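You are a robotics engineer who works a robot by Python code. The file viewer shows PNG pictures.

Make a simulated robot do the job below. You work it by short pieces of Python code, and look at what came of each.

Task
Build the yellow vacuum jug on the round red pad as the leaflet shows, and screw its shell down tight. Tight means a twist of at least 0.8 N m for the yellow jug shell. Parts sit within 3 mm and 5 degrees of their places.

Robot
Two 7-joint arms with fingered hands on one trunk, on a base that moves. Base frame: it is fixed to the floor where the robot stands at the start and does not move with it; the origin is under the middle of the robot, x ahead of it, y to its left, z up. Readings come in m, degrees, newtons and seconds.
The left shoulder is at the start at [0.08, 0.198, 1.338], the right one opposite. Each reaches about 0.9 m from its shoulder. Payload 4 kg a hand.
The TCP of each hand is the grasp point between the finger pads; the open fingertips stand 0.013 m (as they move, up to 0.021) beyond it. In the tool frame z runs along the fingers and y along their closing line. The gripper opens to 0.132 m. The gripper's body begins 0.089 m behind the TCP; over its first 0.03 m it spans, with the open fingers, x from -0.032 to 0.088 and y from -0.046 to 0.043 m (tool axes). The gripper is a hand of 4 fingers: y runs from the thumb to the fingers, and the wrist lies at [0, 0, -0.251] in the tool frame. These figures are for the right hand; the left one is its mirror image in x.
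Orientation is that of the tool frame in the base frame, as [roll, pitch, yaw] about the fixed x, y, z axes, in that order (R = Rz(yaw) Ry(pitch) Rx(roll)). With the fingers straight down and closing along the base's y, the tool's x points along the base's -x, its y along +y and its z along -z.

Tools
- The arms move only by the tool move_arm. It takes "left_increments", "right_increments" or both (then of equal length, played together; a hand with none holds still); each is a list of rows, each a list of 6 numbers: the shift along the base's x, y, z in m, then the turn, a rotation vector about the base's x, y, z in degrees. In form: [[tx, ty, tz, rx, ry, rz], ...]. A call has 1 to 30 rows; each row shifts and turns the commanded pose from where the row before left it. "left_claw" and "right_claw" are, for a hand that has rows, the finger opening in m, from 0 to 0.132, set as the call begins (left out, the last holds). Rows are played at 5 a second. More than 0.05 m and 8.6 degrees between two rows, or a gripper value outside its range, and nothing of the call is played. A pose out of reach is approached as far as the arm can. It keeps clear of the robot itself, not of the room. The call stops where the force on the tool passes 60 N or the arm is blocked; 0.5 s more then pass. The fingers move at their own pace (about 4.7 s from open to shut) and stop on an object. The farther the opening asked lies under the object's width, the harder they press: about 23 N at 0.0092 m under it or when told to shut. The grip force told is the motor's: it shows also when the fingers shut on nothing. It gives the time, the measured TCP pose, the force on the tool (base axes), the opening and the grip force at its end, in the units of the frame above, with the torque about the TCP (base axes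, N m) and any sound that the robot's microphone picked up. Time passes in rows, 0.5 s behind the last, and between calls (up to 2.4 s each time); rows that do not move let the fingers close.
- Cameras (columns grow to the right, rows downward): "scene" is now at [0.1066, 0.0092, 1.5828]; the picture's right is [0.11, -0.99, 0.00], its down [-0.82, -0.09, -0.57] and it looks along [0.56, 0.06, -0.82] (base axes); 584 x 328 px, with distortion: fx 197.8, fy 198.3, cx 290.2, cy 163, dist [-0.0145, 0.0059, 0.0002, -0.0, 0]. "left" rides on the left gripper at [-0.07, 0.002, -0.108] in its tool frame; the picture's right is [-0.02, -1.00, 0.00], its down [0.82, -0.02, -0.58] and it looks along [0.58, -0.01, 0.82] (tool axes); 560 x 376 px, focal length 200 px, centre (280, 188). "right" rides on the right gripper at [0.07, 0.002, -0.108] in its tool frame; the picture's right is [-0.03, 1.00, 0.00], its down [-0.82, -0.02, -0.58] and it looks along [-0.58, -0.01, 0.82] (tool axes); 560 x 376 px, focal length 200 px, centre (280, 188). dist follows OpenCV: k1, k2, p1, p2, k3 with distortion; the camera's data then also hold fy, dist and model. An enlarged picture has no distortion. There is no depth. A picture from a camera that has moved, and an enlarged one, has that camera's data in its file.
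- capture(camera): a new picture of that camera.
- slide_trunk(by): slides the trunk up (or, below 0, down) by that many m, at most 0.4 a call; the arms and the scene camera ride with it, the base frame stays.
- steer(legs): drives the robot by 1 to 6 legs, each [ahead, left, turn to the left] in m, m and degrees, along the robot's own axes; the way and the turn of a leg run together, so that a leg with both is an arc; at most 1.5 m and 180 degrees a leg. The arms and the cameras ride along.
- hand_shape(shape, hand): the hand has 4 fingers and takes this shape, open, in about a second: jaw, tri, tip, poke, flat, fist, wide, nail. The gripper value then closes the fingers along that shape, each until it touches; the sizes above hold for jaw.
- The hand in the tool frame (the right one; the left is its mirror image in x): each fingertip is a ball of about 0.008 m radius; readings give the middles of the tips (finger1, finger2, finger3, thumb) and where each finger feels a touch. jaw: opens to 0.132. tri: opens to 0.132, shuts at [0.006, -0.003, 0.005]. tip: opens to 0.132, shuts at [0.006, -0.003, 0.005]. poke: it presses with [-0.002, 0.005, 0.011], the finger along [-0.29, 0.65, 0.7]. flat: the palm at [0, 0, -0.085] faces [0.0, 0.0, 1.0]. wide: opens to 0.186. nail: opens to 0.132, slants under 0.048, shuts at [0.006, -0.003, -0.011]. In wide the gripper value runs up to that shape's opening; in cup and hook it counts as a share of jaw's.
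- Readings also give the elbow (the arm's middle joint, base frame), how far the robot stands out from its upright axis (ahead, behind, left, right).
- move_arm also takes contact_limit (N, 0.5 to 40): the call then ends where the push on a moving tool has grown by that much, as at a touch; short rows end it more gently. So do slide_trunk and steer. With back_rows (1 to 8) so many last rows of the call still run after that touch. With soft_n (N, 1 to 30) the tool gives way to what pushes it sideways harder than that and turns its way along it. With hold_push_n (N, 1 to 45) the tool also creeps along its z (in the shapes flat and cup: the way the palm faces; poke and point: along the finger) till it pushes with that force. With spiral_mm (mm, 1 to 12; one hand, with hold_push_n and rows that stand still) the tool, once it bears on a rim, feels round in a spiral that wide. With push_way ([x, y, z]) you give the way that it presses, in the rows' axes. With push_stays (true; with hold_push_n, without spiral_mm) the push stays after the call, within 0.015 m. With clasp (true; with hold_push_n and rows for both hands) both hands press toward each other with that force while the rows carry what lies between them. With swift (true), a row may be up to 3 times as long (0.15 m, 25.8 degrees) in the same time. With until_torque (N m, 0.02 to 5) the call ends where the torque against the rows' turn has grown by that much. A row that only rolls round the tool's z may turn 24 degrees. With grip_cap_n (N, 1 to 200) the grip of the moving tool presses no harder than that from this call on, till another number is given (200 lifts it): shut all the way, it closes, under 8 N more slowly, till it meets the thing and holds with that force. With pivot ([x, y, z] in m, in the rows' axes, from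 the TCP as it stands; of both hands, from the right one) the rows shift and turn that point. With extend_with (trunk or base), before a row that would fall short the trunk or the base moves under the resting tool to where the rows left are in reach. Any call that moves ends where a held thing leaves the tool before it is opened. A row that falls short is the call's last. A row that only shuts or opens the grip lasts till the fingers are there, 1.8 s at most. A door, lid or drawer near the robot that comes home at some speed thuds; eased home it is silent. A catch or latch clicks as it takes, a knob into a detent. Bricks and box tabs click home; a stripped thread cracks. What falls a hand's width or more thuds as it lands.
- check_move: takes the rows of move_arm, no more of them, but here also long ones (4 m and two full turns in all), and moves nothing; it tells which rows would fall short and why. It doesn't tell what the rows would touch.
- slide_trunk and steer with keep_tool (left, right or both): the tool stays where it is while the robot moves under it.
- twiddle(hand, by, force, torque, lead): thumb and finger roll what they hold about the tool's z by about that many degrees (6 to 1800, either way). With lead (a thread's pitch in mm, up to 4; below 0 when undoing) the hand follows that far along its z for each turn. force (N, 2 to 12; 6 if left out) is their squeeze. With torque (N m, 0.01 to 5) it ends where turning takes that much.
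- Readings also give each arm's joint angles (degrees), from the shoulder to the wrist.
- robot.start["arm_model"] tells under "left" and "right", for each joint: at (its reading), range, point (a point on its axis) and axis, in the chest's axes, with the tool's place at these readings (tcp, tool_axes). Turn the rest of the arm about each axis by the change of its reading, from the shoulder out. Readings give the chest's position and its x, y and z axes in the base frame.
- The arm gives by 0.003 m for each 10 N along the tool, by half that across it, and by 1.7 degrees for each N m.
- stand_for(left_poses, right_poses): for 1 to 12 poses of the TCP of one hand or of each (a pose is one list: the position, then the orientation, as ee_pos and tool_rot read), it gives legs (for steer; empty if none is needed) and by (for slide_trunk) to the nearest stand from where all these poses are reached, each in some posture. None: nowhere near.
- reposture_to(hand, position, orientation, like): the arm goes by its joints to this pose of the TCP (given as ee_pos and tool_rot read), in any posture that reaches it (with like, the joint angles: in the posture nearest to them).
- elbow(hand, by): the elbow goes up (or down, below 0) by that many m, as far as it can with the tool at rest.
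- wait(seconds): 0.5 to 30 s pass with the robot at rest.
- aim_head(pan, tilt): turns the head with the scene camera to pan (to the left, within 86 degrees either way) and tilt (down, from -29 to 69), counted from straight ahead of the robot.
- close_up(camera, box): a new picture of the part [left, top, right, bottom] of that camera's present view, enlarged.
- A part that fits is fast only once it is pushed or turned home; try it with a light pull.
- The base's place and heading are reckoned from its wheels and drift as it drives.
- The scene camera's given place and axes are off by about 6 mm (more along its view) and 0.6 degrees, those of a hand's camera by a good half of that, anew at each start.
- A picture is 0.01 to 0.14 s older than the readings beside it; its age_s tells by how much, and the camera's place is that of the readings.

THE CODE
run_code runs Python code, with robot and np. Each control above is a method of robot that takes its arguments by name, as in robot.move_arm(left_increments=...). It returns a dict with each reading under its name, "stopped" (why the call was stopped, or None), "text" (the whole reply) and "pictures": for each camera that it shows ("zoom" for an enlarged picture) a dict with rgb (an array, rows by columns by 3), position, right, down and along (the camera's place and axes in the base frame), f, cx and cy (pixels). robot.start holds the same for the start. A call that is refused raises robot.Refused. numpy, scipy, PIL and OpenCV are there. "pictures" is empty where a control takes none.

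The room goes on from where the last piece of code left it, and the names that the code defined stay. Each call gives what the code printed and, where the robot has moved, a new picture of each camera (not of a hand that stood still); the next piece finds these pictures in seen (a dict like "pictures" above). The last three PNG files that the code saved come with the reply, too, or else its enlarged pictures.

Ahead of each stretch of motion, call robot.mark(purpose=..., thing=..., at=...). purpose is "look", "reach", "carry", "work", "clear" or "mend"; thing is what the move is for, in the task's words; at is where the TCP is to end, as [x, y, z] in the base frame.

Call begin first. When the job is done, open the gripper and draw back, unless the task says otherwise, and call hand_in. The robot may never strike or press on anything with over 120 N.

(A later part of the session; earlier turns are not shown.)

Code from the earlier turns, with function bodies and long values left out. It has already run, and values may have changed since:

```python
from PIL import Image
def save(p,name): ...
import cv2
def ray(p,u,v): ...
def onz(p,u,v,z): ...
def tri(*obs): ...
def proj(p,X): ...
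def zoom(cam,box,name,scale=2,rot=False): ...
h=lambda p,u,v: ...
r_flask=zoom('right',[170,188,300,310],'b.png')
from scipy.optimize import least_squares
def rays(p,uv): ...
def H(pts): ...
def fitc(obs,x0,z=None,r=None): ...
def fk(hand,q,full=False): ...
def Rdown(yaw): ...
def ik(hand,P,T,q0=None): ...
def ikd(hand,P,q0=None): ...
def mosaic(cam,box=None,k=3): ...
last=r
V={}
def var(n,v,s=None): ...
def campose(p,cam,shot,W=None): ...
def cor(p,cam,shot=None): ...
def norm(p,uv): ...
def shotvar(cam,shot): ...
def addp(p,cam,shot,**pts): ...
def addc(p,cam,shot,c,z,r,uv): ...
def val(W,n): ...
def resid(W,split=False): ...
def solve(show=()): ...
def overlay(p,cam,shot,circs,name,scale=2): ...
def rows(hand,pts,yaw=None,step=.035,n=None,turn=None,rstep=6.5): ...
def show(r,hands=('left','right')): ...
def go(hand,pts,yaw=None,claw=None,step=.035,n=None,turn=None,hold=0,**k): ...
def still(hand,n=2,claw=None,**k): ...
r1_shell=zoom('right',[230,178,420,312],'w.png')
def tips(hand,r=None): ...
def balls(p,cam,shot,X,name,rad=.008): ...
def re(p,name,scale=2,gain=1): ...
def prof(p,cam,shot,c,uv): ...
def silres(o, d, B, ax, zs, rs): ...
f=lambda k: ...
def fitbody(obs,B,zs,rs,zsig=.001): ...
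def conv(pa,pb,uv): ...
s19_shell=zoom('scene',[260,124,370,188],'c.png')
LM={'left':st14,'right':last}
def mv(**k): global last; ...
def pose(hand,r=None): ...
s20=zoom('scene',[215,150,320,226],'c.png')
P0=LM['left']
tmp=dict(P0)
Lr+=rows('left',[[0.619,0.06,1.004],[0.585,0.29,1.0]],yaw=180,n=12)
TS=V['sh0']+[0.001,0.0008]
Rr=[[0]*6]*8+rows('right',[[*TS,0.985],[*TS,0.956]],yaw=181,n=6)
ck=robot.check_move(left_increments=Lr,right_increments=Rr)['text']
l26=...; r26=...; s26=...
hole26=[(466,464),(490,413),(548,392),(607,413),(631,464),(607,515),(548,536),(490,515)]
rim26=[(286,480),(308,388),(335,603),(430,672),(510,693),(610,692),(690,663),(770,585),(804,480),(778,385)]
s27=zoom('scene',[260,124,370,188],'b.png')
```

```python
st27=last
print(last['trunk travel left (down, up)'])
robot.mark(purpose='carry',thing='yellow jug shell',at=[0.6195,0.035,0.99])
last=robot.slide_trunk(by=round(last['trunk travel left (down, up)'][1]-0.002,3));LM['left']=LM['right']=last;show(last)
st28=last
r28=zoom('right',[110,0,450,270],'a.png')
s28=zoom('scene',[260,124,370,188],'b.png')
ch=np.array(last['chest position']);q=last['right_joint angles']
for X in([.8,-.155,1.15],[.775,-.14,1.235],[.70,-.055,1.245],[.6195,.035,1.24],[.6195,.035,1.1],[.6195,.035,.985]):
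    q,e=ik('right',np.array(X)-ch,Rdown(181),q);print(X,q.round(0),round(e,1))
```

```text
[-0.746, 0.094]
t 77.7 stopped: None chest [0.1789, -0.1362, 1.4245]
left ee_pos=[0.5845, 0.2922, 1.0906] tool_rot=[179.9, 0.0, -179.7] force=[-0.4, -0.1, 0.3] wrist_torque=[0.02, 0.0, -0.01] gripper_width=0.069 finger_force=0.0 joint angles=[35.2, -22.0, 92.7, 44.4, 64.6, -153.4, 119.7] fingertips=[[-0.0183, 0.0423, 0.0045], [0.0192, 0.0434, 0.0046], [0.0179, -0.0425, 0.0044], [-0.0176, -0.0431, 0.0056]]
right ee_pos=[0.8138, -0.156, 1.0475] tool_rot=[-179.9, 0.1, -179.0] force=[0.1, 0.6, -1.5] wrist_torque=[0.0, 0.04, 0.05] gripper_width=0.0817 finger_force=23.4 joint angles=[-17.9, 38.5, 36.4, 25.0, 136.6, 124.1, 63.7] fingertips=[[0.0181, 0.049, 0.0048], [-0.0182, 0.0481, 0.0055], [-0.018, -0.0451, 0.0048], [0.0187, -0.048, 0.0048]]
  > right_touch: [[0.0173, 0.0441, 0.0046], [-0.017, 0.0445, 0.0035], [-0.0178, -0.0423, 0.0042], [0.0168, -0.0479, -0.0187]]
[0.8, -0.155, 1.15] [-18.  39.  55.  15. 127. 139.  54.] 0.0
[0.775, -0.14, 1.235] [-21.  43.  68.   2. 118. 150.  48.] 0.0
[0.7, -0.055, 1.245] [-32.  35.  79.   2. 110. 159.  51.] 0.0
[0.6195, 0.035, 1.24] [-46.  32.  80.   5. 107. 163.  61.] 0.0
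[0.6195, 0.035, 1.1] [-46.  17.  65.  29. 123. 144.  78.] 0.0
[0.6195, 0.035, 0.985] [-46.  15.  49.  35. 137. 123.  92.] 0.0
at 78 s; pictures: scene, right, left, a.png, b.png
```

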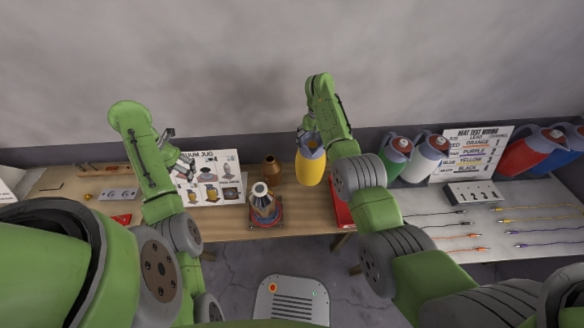

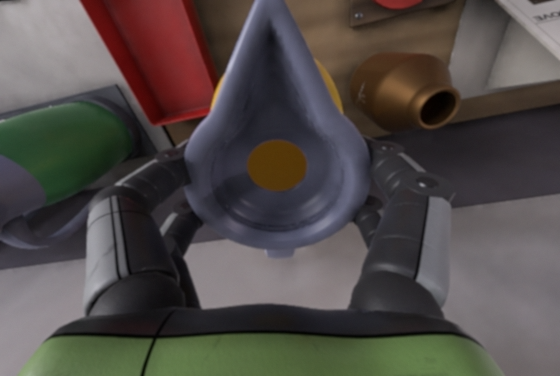

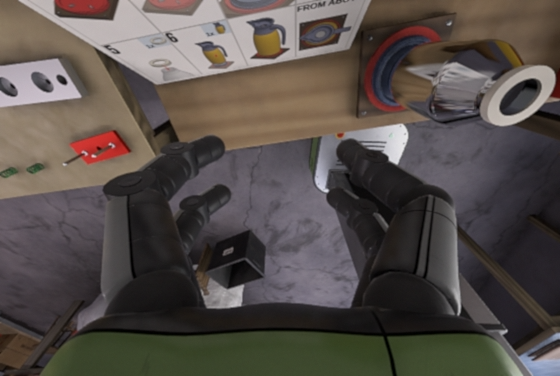

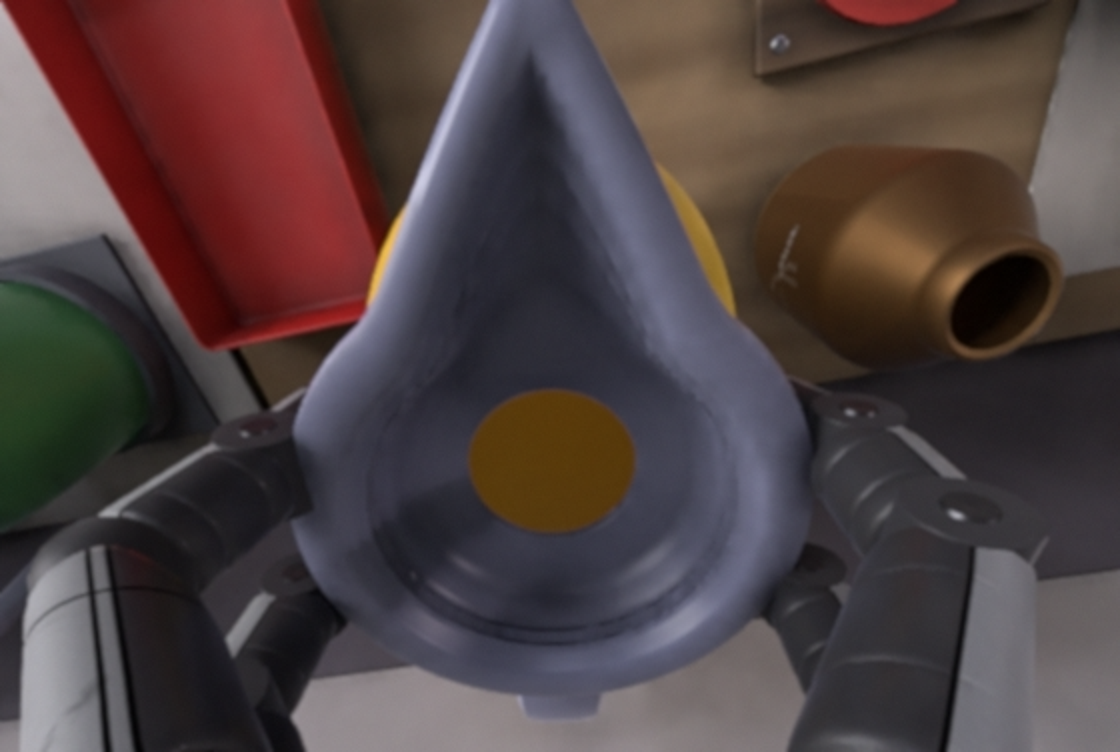

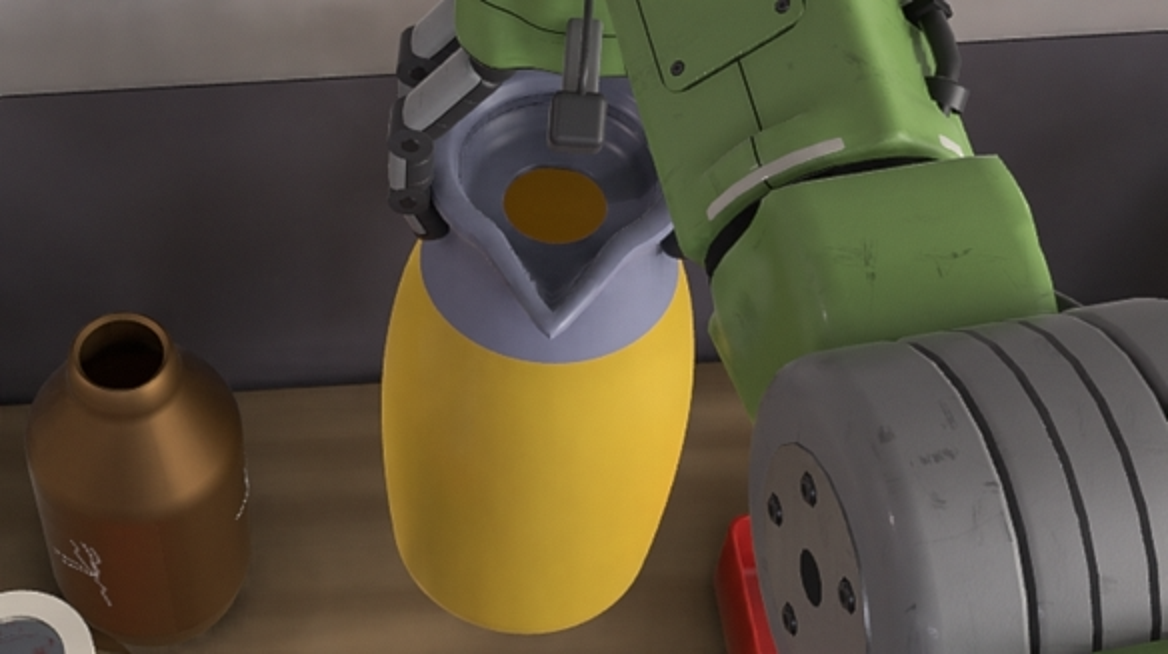

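```python
def yedge(p,thr=None,n=160):
    im=cv2.resize(np.asarray(p['rgb']).astype(np.float32),None,fx=2,fy=2,interpolation=cv2.INTER_CUBIC)
    im=cv2.GaussianBlur(im,(0,0),1.0)
    s=(im[...,1]-im[...,2])/(im[...,1]+im[...,2]+25)
    m=((s>(thr or .33))&(im[...,1]>.6*im[...,0])&(im[...,0]>im[...,1]*1.05)).astype(np.uint8)
    m=cv2.morphologyEx(m,cv2.MORPH_OPEN,np.ones((5,5),np.uint8))
    c=max(cv2.findContours(m,cv2.RETR_EXTERNAL,cv2.CHAIN_APPROX_NONE)[0],key=cv2.contourArea)[:,0,:].astype(float)
    c=c[(c[:,0]>3)&(c[:,1]>3)&(c[:,0]<m.shape[1]-4)&(c[:,1]<m.shape[0]-4)]
    return c[::max(1,len(c)//n)]
def dots(p,uv,name):
    im=cv2.resize(np.asarray(p['rgb']).astype(np.uint8),None,fx=2,fy=2,interpolation=cv2.INTER_CUBIC)
    for u,v in uv: cv2.circle(im,(int(round(u)),int(round(v))),2,(0,255,255),-1)
    Image.fromarray(im).save(name)
SZ=np.array([0,.004,.03,.06,.09,.12,.15,.18,.2095]);SR0=np.array([.0625,.0635,.0662,.0685,.0698,.0697,.0675,.0625,.054])
ZS2=np.unique(np.r_[np.linspace(0,.2095,106),SZ]);ZT=0.6995
def keep(p,uv,B,rs,tol=.003,ax=(0,0,1.)):
    o,d=rays(p,H(uv));return uv[np.abs(silres(o,d,np.array(B),np.array(ax),ZS2,rs))<tol]
B0=np.array([*V['sh0'],ZT]);ups=[]
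for p,cm,sh in[(s19_shell,'scene',19),(r1_shell,'right',1),(s20,'scene',20),(r_flask,'right',0)]:
    q=cor(p,cm,sh);e=keep(q,yedge(p),B0,np.interp(ZS2,SZ,SR0));ups.append(rays(q,H(e)));print(len(e))
f=lambda k:np.concatenate([silres(o,d,B0,np.array([0,0,1.]),ZS2,np.interp(ZS2,SZ,k)) for o,d in ups]+[(k-SR0)*.3])
s=least_squares(f,SR0,x_scale=.001,loss='soft_l1',f_scale=.0005);SR=s.x;print(SR,np.std(s.fun));RS2=np.interp(ZS2,SZ,SR)
def fitshell(obs,B,zsig=.001,tol=.005,top=None):
    x=np.array([*B,0,0.]);E=[(q,yedge(q) if e is None else e) for q,e in obs]
    for tl_ in(tol,.002,.0012):
        K=[(q,keep(q,e,x[:3],RS2,tl_,(x[3],x[4],1))) for q,e in E];O=[rays(q,H(e)) for q,e in K]
        def g(x):
            r=[silres(o,d,x[:3],np.array([x[3],x[4],1.]),ZS2,RS2)*np.sqrt(12/len(d)) for o,d in O]+[[(x[2]-B[2])*.0004/zsig]]
            if top is not None: r.append((x[:2]+x[3:]*(top[2]-x[2])-top[:2])*.6)
            return np.concatenate(r)
        s=least_squares(g,x,x_scale=.001,loss='soft_l1',f_scale=.0004);x=s.x
    print('bottom',x[:3],'lean',np.degrees(x[3:]).round(2),'neck',x[:2]+x[3:]*.25,[len(e) for q,e in K]);return x,K
x,K=fitshell([(cor(s19_shell,'scene',19),None)],B0)
P,_=pose('right',st27);x27,K=fitshell([(cor(s27,'scene',27),None)],[*P[:2],P[2]-.2545]);print(x27[:3]-P)
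P,_=pose('right',st28);x28,K=fitshell([(cor(s28,'scene',28),None)],[*P[:2],P[2]-.2545]);print(x28[:3]-P);dots(s28,K[0][1],'a.png')
hole28=[(469,461),(493,410),(552,389),(611,410),(636,461),(611,513),(552,534),(493,513)]
hh=fitc([(cor(r28,'right',28),H(hole28))],[.81,-.15,1.03,.02],z=P[2]-.0115)[0];print('hole-tcp',hh[:3]-P,hh[3],V['sh_r'])
l28=zoom('left',[345,0,560,144],'b.png');s28p=zoom('scene',[235,178,300,232],'c.png')
R_=rows('right',[[.80,-.155,1.14],[.775,-.14,1.225],[.70,-.055,1.243],[.6195,.035,1.24]],turn=190,n=26)
print(robot.check_move(right_increments=R_)['text'])
```

```text
124
95
121
99
[0.0617 0.0623 0.0652 0.0677 0.0693 0.0691 0.0662 0.0613 0.0526] 0.0007915031492838914
bottom [ 0.8124 -0.1562  0.6999] lean [-0.46 -0.03] neck [ 0.8104 -0.1563] [122]
bottom [ 0.8098 -0.1607  0.7006] lean [-0.13  0.9 ] neck [ 0.8092 -0.1567] [122]
[-0.0031 -0.0053 -0.2539]
bottom [ 0.8095 -0.1617  0.7923] lean [0.77 1.33] neck [ 0.8129 -0.1559] [117]
[-0.0043 -0.0057 -0.2552]
hole-tcp [-0.0016 -0.0001 -0.0115] 0.020868195419077817 [0.0207]
every row is in reach
right fingertips at the last pose, as now bent (base frame): [[0.646, -0.009, 1.235], [0.61, -0.014, 1.235], [0.592, 0.078, 1.235], [0.628, 0.087, 1.235]]
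at 78 s; pictures: scene, a.png, b.png, c.png
```

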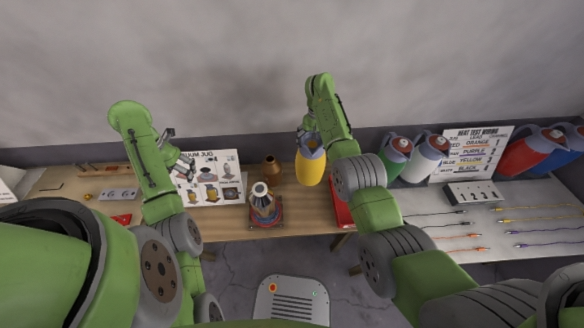

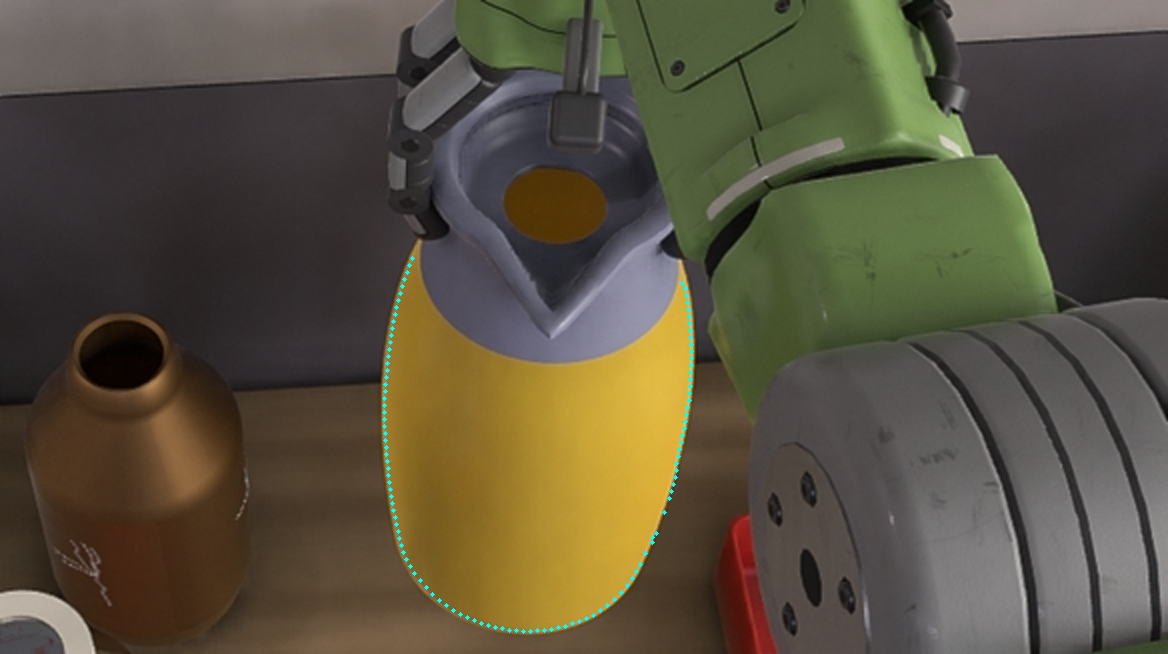

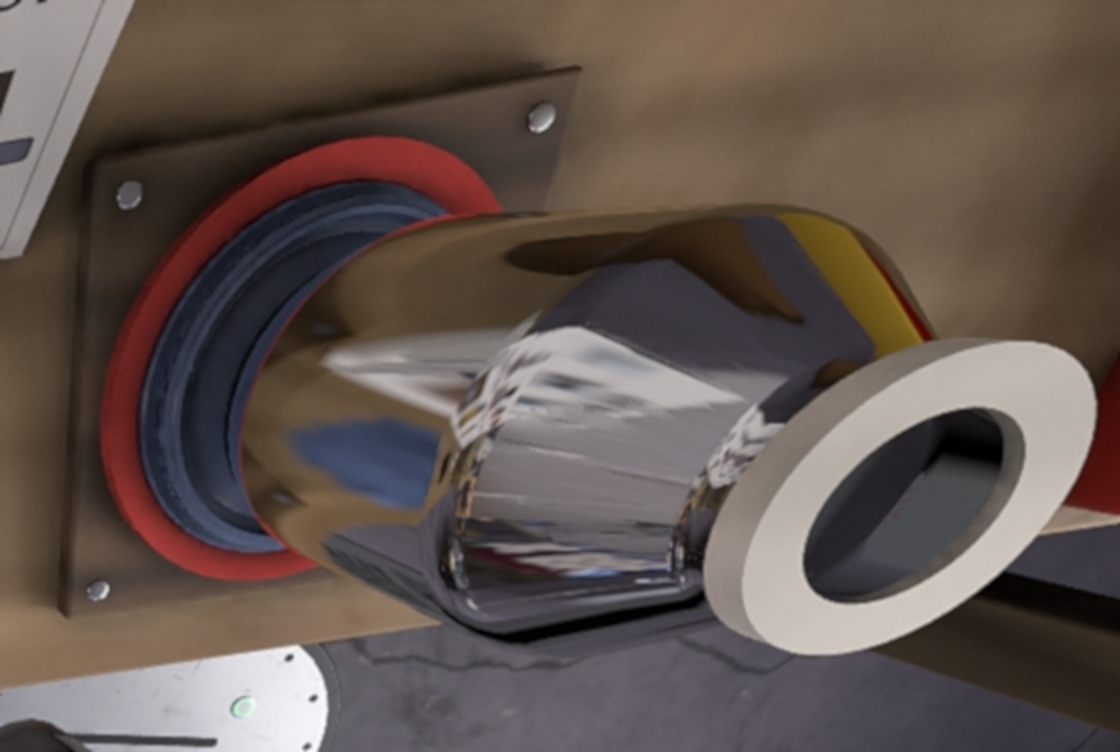

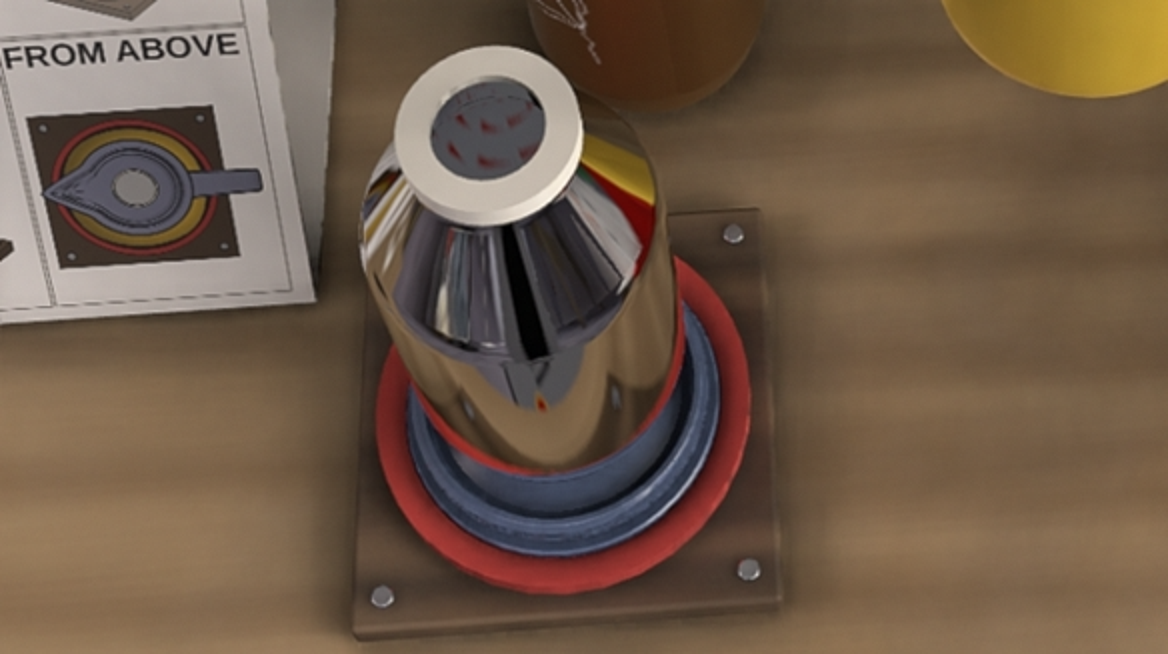

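```python
addp(l28,'left',28,FL=(129,195),FR=(541,117),NL=(97,591));addp(s28p,'scene',28,NL=(382,596),NR=(749,569),FR=(733,233))
addc(l28,'left',28,'ring','rh_z+dzr','ro_r',[(741,585),(775,490),(860,402),(940,357),(1020,340),(1078,361),(1098,415),(1060,505),(980,588),(900,637),(820,656),(762,636)])
addc(s28p,'scene',28,'ring','rh_z+dzr','ro_r',[(394,132),(423,70),(492,44),(553,69),(579,125),(552,186),(483,212),(420,187)])
mv(right_increments=R_+[[0]*6])
st29=last
l29=zoom('left',[345,0,560,220],'a.png');s29=zoom('scene',[190,110,320,232],'b.png')
```

```text
t 84.3 stopped: None chest [0.1786, -0.1369, 1.422]
right ee_pos=[0.6189, 0.0355, 1.2422] tool_rot=[-180.0, 0.1, 10.9] force=[0.0, -0.7, -2.0] wrist_torque=[0.03, 0.0, 0.03] gripper_width=0.0816 finger_force=23.2 joint angles=[-45.6, 33.2, 81.9, 2.3, 108.3, 161.3, -127.0] fingertips=[[0.0181, 0.049, 0.0048], [-0.0182, 0.0481, 0.0055], [-0.018, -0.0451, 0.0048], [0.0173, -0.0482, 0.0047]]
  > right_touch: [[0.0172, 0.0442, 0.0046], [-0.0176, 0.0441, 0.0036], [-0.017, -0.0417, 0.0043], [0.0169, -0.0467, -0.0196]]
  > right joints allow a turn about the tool's z of: [300.0, -40.0]
at 84 s; pictures: scene, right, a.png, b.png
```

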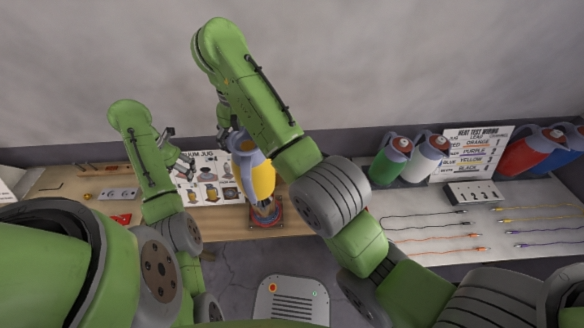

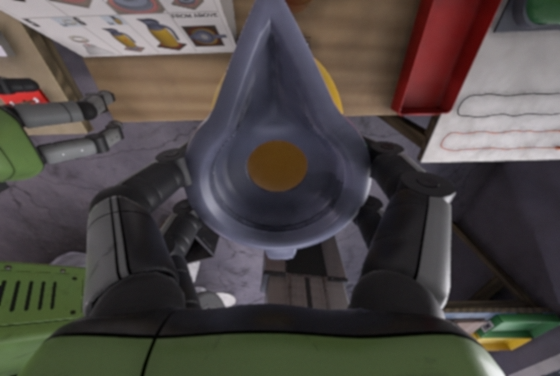

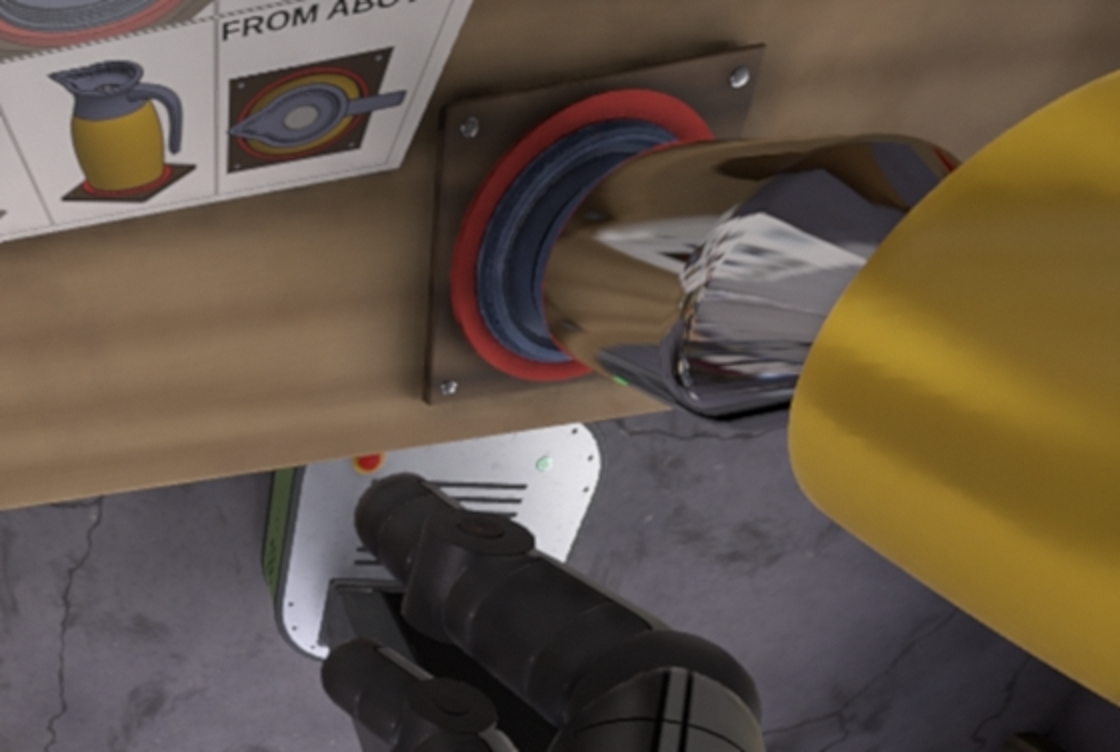

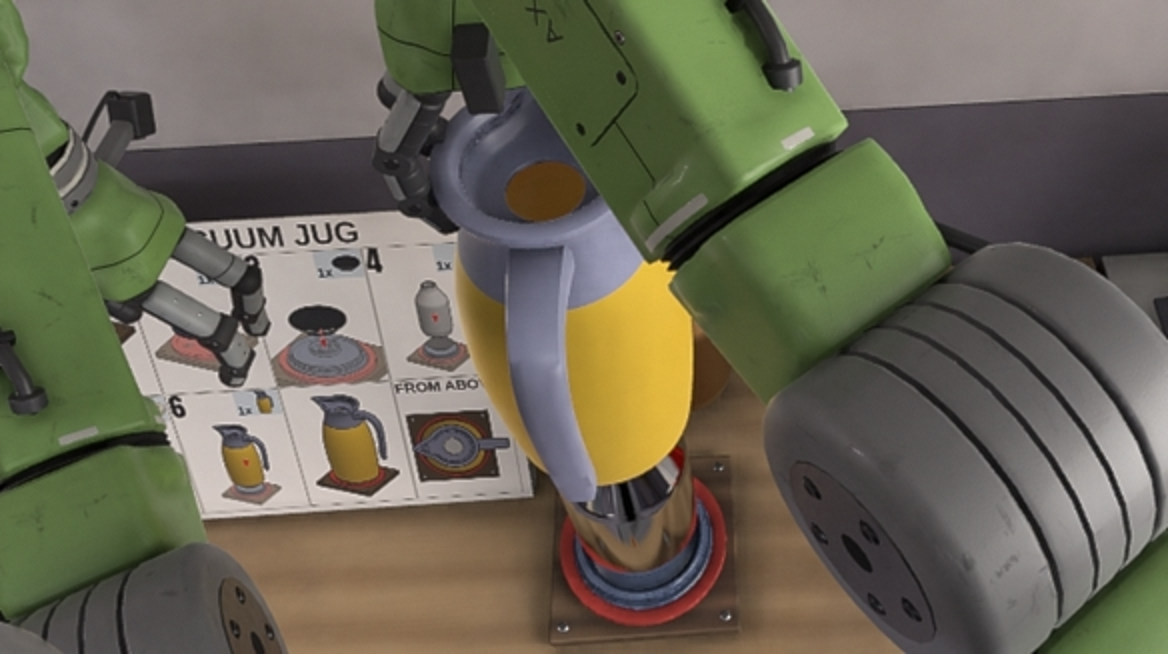

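```python
from scipy.ndimage import map_coordinates
def yedge(p,thr=.33,n=160):
    im=cv2.resize(np.asarray(p['rgb']).astype(np.float32),None,fx=2,fy=2,interpolation=cv2.INTER_CUBIC)
    im=cv2.GaussianBlur(im,(0,0),1.0)
    s=(im[...,1]-im[...,2])/(im[...,1]+im[...,2]+25)
    m=((s>thr)&(im[...,1]>.6*im[...,0])&(im[...,0]>im[...,1]*1.05)).astype(np.uint8)
    m=cv2.morphologyEx(m,cv2.MORPH_OPEN,np.ones((5,5),np.uint8));out=[]
    for c in cv2.findContours(m,cv2.RETR_EXTERNAL,cv2.CHAIN_APPROX_NONE)[0]:
        if cv2.contourArea(c)<2500: continue
        c=c[:,0,:].astype(float);t=np.roll(c,-6,0)-np.roll(c,6,0);t/=np.linalg.norm(t,axis=1)[:,None]+1e-9
        nn=np.c_[-t[:,1],t[:,0]]
        if map_coordinates(m.astype(float),(c+3*nn)[:,::-1].T,order=1).mean()>.5: nn=-nn
        ok=(c[:,0]>8)&(c[:,1]>8)&(c[:,0]<m.shape[1]-9)&(c[:,1]<m.shape[0]-9)
        k=np.arange(-4,7.1,.5)
        for a,b,tt in list(zip(c[ok],nn[ok],t[ok]))[::7]:
            pr_=sum(np.stack([map_coordinates(im[...,j],(a+w*tt+k[:,None]*b)[:,::-1].T,order=1) for j in range(3)],1) for w in(-2,0,2))
            g=np.linalg.norm(pr_[2:]-pr_[:-2],axis=1)**4;out.append(a+b*(g@k[1:-1])/(g.sum()+1e-9))
    return np.array(out)
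addp(l29,'left',29,FL=(470,127),FR=(739,77),NL=(449,387));addp(s29,'scene',29,NL=(562,627),NR=(727,615),FR=(719,465))
solve(['base','ring','dzr','sh0'])
B0=np.array([*V['sh0'],ZT]);ups=[]
for p,cm,sh in[(s19_shell,'scene',19),(r1_shell,'right',1),(s20,'scene',20),(r_flask,'right',0)]:
    q=cor(p,cm,sh);e=keep(q,yedge(p),B0,np.interp(ZS2,SZ,SR0));ups.append(rays(q,H(e)))
f=lambda k:np.concatenate([silres(o,d,B0,np.array([0,0,1.]),ZS2,np.interp(ZS2,SZ,k)) for o,d in ups]+[(k-SR0)*.3])
s=least_squares(f,SR0,x_scale=.001,loss='soft_l1',f_scale=.0005);SR=s.x;print(SR,np.std(s.fun));RS2=np.interp(ZS2,SZ,SR)
P,Rc=pose('right',st28);holeT=Rc.inv().apply([-0.0012,-0.0001,-0.0115])
x28,K=fitshell([(cor(s28,'scene',28),None)],[*P[:2],P[2]-.255],top=P+Rc.apply(holeT));print(x28[:3]-P)
P,Rc=pose('right');top=P+Rc.apply(holeT);print('top',top)
s29b=zoom('scene',[210,140,310,206],'x.png')
x29,K=fitshell([(cor(s29b,'scene',29),None),(cor(l29,'left',29),None)],[P[0]+.003,P[1]+.006,P[2]-.255],top=top);print(x29[:3]-P)
dots(s29b,K[0][1],'a.png');dots(l29,K[1][1],'b.png')
```

```text
rms 0.7836333107318767
  big ('left', 23, ('flm', 'fm_z+dzf', 'fi_r')) [-5.7 -0.6 -0.2 -0.3 -1. ]
base [0.6195 0.035 ] +- [0.0004 0.0003]
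ring [0.62   0.0342] +- [0.0005 0.0004]
dzr [0.2605] +- [0.0006]
sh0 [ 0.8126 -0.1557] +- [0.0006 0.0004]
[0.0634 0.064  0.0666 0.0687 0.07   0.0699 0.0677 0.0628 0.0544] 0.0005359536690346917
bottom [ 0.8097 -0.1607  0.7925] lean [0.7 1.1] neck [ 0.8127 -0.1559] [121]
[-0.0041 -0.0047 -0.255 ]
top [0.6201 0.0358 1.2307]
bottom [0.6241 0.0378 0.9865] lean [-0.86 -0.45] neck [0.6204 0.0359] [62, 110]
[ 0.0052  0.0023 -0.2557]
at 84 s; pictures: x.png, a.png, b.png
```

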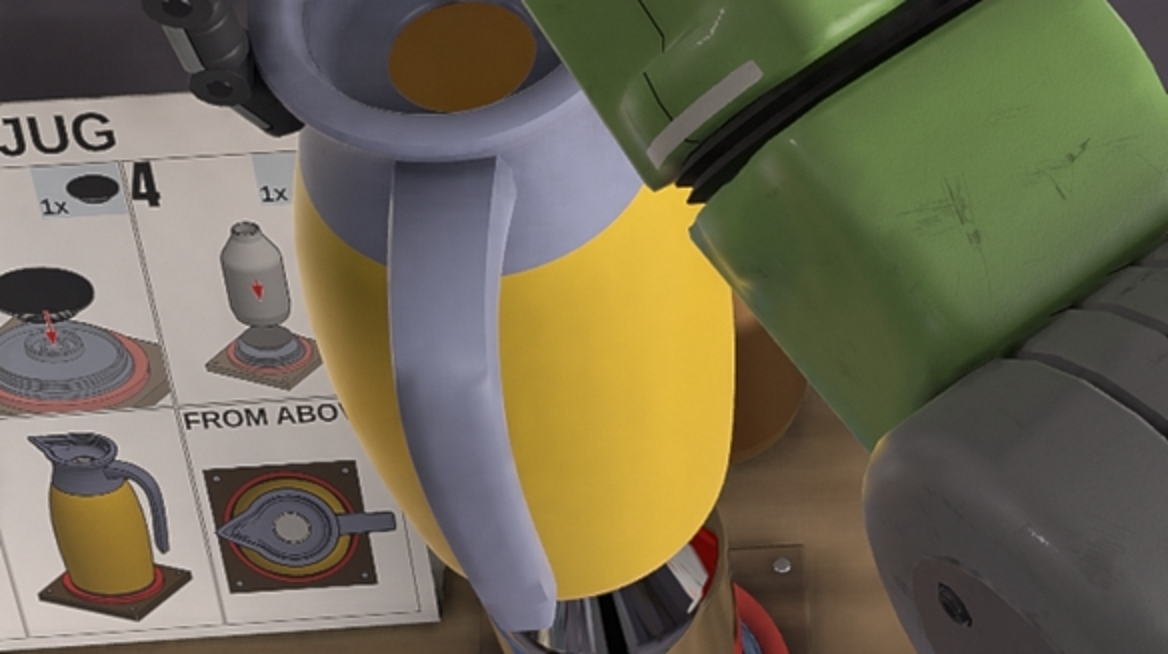

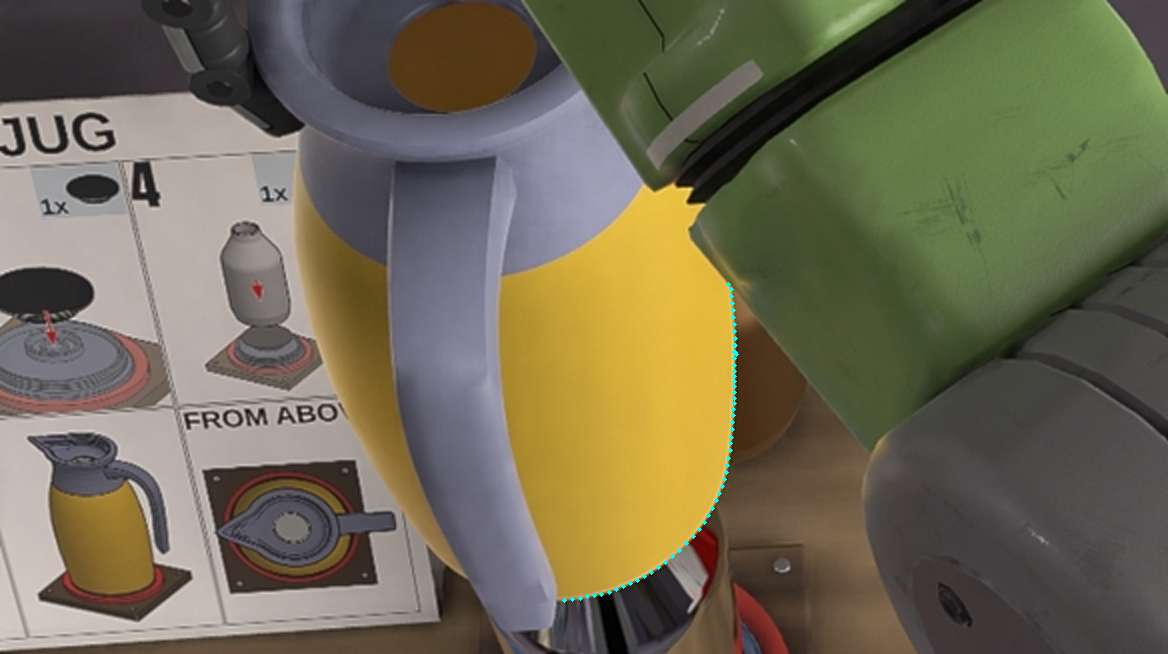

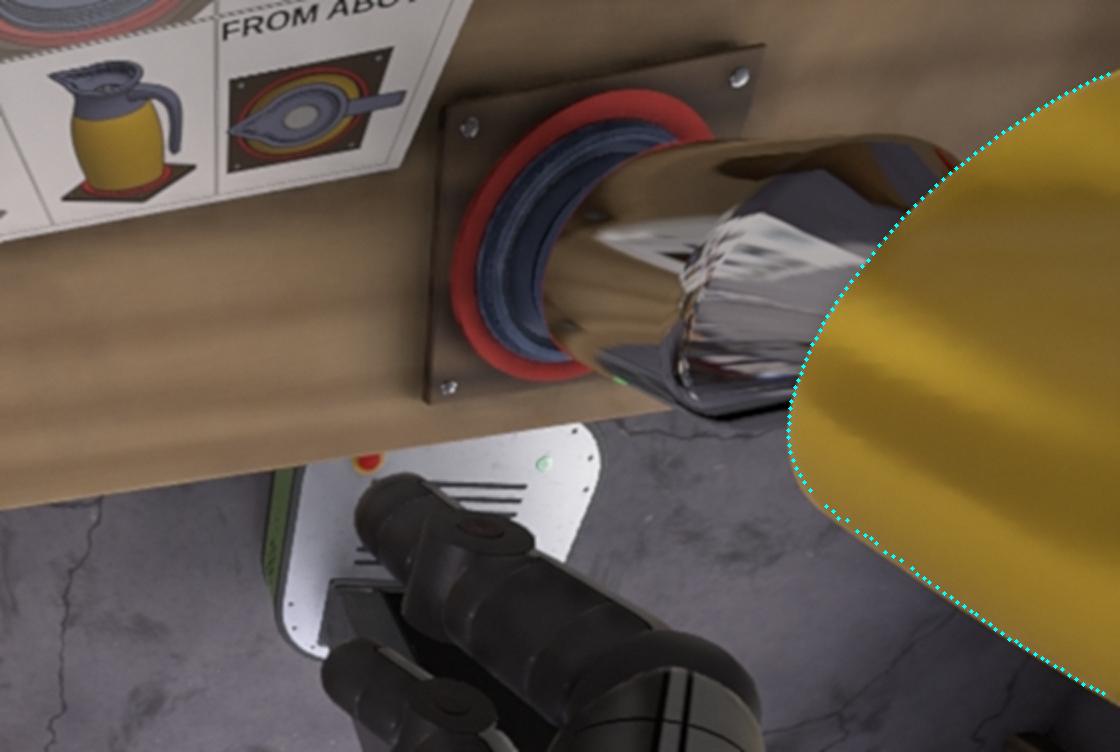

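```python
mv(right_increments=[[-0.0002,-0.0003,-0.010,-0.25,0.23,0]]+[[-0.0002,-0.0003,-0.018,-0.25,0.23,0]]*2+[[0,0,-0.016,0,0,0],[0,0,-0.009,0,0,0],[0]*6])
st30=last
l30=zoom('left',[345,0,560,200],'a.png');s30=zoom('scene',[200,150,320,232],'b.png')
P,Rc=pose('right');top=P+Rc.apply(holeT);print('top',top)
x30,K=fitshell([(cor(s30,'scene',29),None),(cor(l30,'left',29),None)],[P[0]+.001,P[1],P[2]-.2555],top=top);print(x30[:3]-P)
dots(s30,K[0][1],'b.png');dots(l30,K[1][1],'a.png')
```

```text
t 85.6 stopped: None chest [0.1784, -0.137, 1.422]
right ee_pos=[0.6164, 0.0352, 1.1698] tool_rot=[179.6, 0.8, 10.9] force=[-0.9, -0.5, -1.7] wrist_torque=[-0.01, -0.01, 0.0] gripper_width=0.0816 finger_force=23.1 joint angles=[-45.7, 22.8, 75.6, 16.2, 113.8, 155.0, -121.3] fingertips=[[0.0181, 0.049, 0.0048], [-0.0182, 0.0481, 0.0055], [-0.018, -0.0451, 0.0048], [0.0173, -0.0482, 0.0047]]
  > right_touch: [[0.0165, 0.0437, 0.0045], [-0.017, 0.0444, 0.0038], [-0.0165, -0.0411, 0.0034], [0.0175, -0.0466, -0.0191]]
  > right joints allow a turn about the tool's z of: [300.0, -60.0]
top [0.6174 0.0354 1.1583]
bottom [0.6188 0.0343 0.9141] lean [0.86 0.15] neck [0.6225 0.0349] [33, 139]
[ 0.0024 -0.0009 -0.2557]
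at 86 s; pictures: scene, right, b.png, a.png
```

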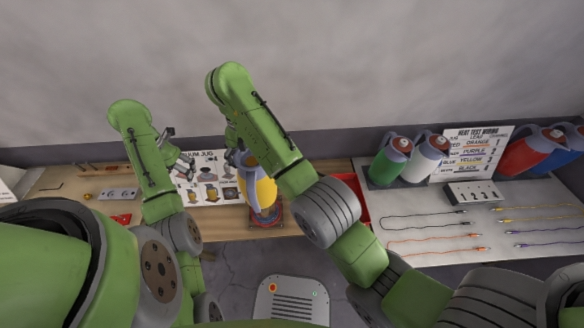

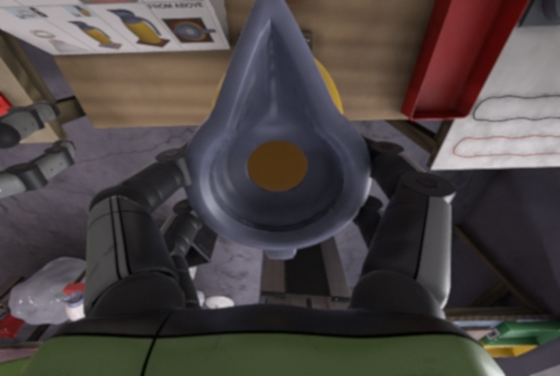

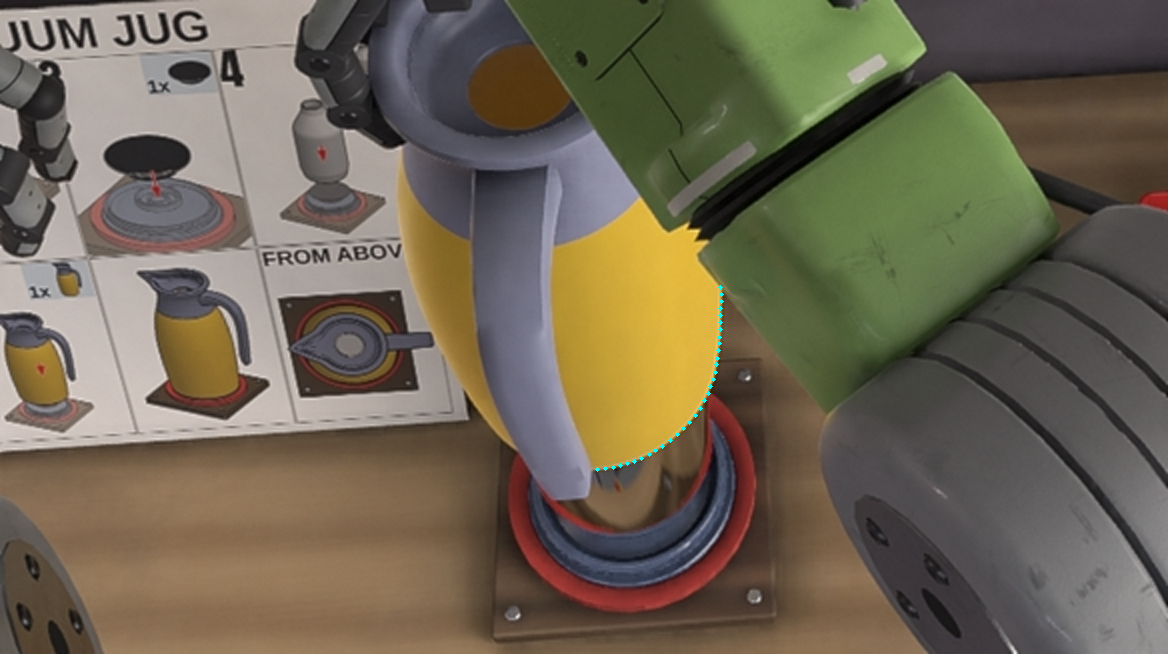

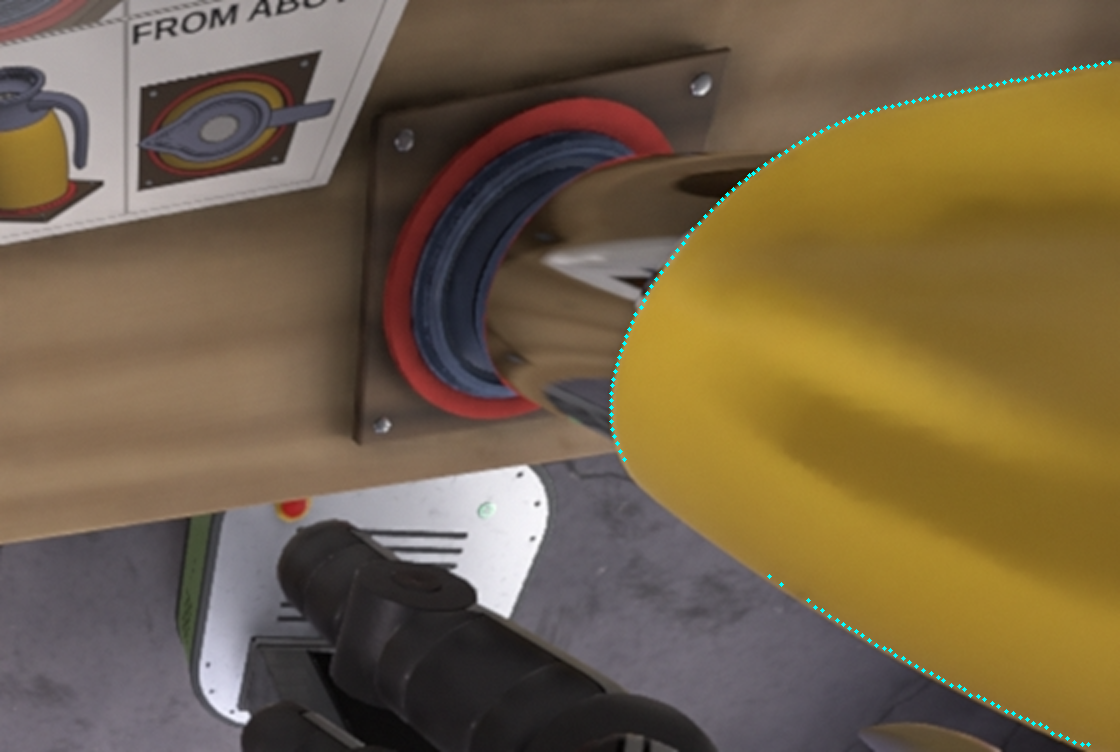

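```python
def fitshell(obs,B,zsig=.001,tol=.005,top=None):
    x=np.array(B,float);E=[(q,yedge(q,thr=.3) if e is None else np.array(e,float)) for q,e in obs]
    for tl_ in(tol,.002,.0012):
        K=[(q,keep(q,e,x,RS2,tl_,top-x)) for q,e in E];O=[rays(q,H(e)) for q,e in K if len(e)]
        g=lambda x:np.concatenate([silres(o,d,x,top-x,ZS2,RS2)*np.sqrt(12/len(d)) for o,d in O]+[[(x[2]-B[2])*.0004/zsig]])
        x=least_squares(g,x,x_scale=.001,loss='soft_l1',f_scale=.0004).x
    print('bottom',x,'lean',np.degrees((top-x)[:2]/(top-x)[2]).round(2),[len(e) for q,e in K]);return x,K
mv(right_increments=[[0.0008,0.0002,-0.008,0,0.15,0],[0.0008,0,-0.012,0,0,0]]+[[0,0,-0.02,0,0,0]]*6+[[0,0,-0.014,0,0,0],[0,0,-0.008,0,0,0],[0]*6])
st31=last
l31=zoom('left',[350,5,500,125],'a.png');s31=zoom('scene',[225,180,310,232],'b.png')
P,Rc=pose('right');top=P+Rc.apply(holeT);print('top',top)
x31,K=fitshell([(cor(s31,'scene',29),None),(cor(l31,'left',29),None)],[P[0]+.001,P[1],P[2]-.2555],top=top);print(x31[:3]-P)
dots(s31,K[0][1],'b.png');dots(l31,K[1][1],'a.png');r31=zoom('right',[200,110,360,220],'c.png')
```

```text
t 88.0 stopped: None chest [0.178, -0.136, 1.4242]
right ee_pos=[0.6188, 0.0357, 1.008] tool_rot=[179.4, 0.9, 10.9] force=[-0.1, -0.2, -1.9] wrist_torque=[0.02, -0.03, 0.01] gripper_width=0.0816 finger_force=23.7 joint angles=[-45.6, 15.9, 52.3, 33.6, 133.7, 128.8, -101.5] fingertips=[[0.0181, 0.049, 0.0048], [-0.0182, 0.0481, 0.0055], [-0.018, -0.0451, 0.0048], [0.0173, -0.0482, 0.0047]]
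  > right_touch: [[0.0173, 0.0434, 0.0039], [-0.0169, 0.0448, 0.0036], [-0.0168, -0.0414, 0.0039], [0.0172, -0.0475, -0.0185]]
  > right joints allow a turn about the tool's z of: [290.0, -80.0]
top [0.6198 0.0358 0.9965]
bottom [0.6208 0.0344 0.7517] lean [-0.22  0.33] [69, 168]
[ 0.002  -0.0013 -0.2563]
at 88 s; pictures: scene, right, b.png, a.png, c.png
```

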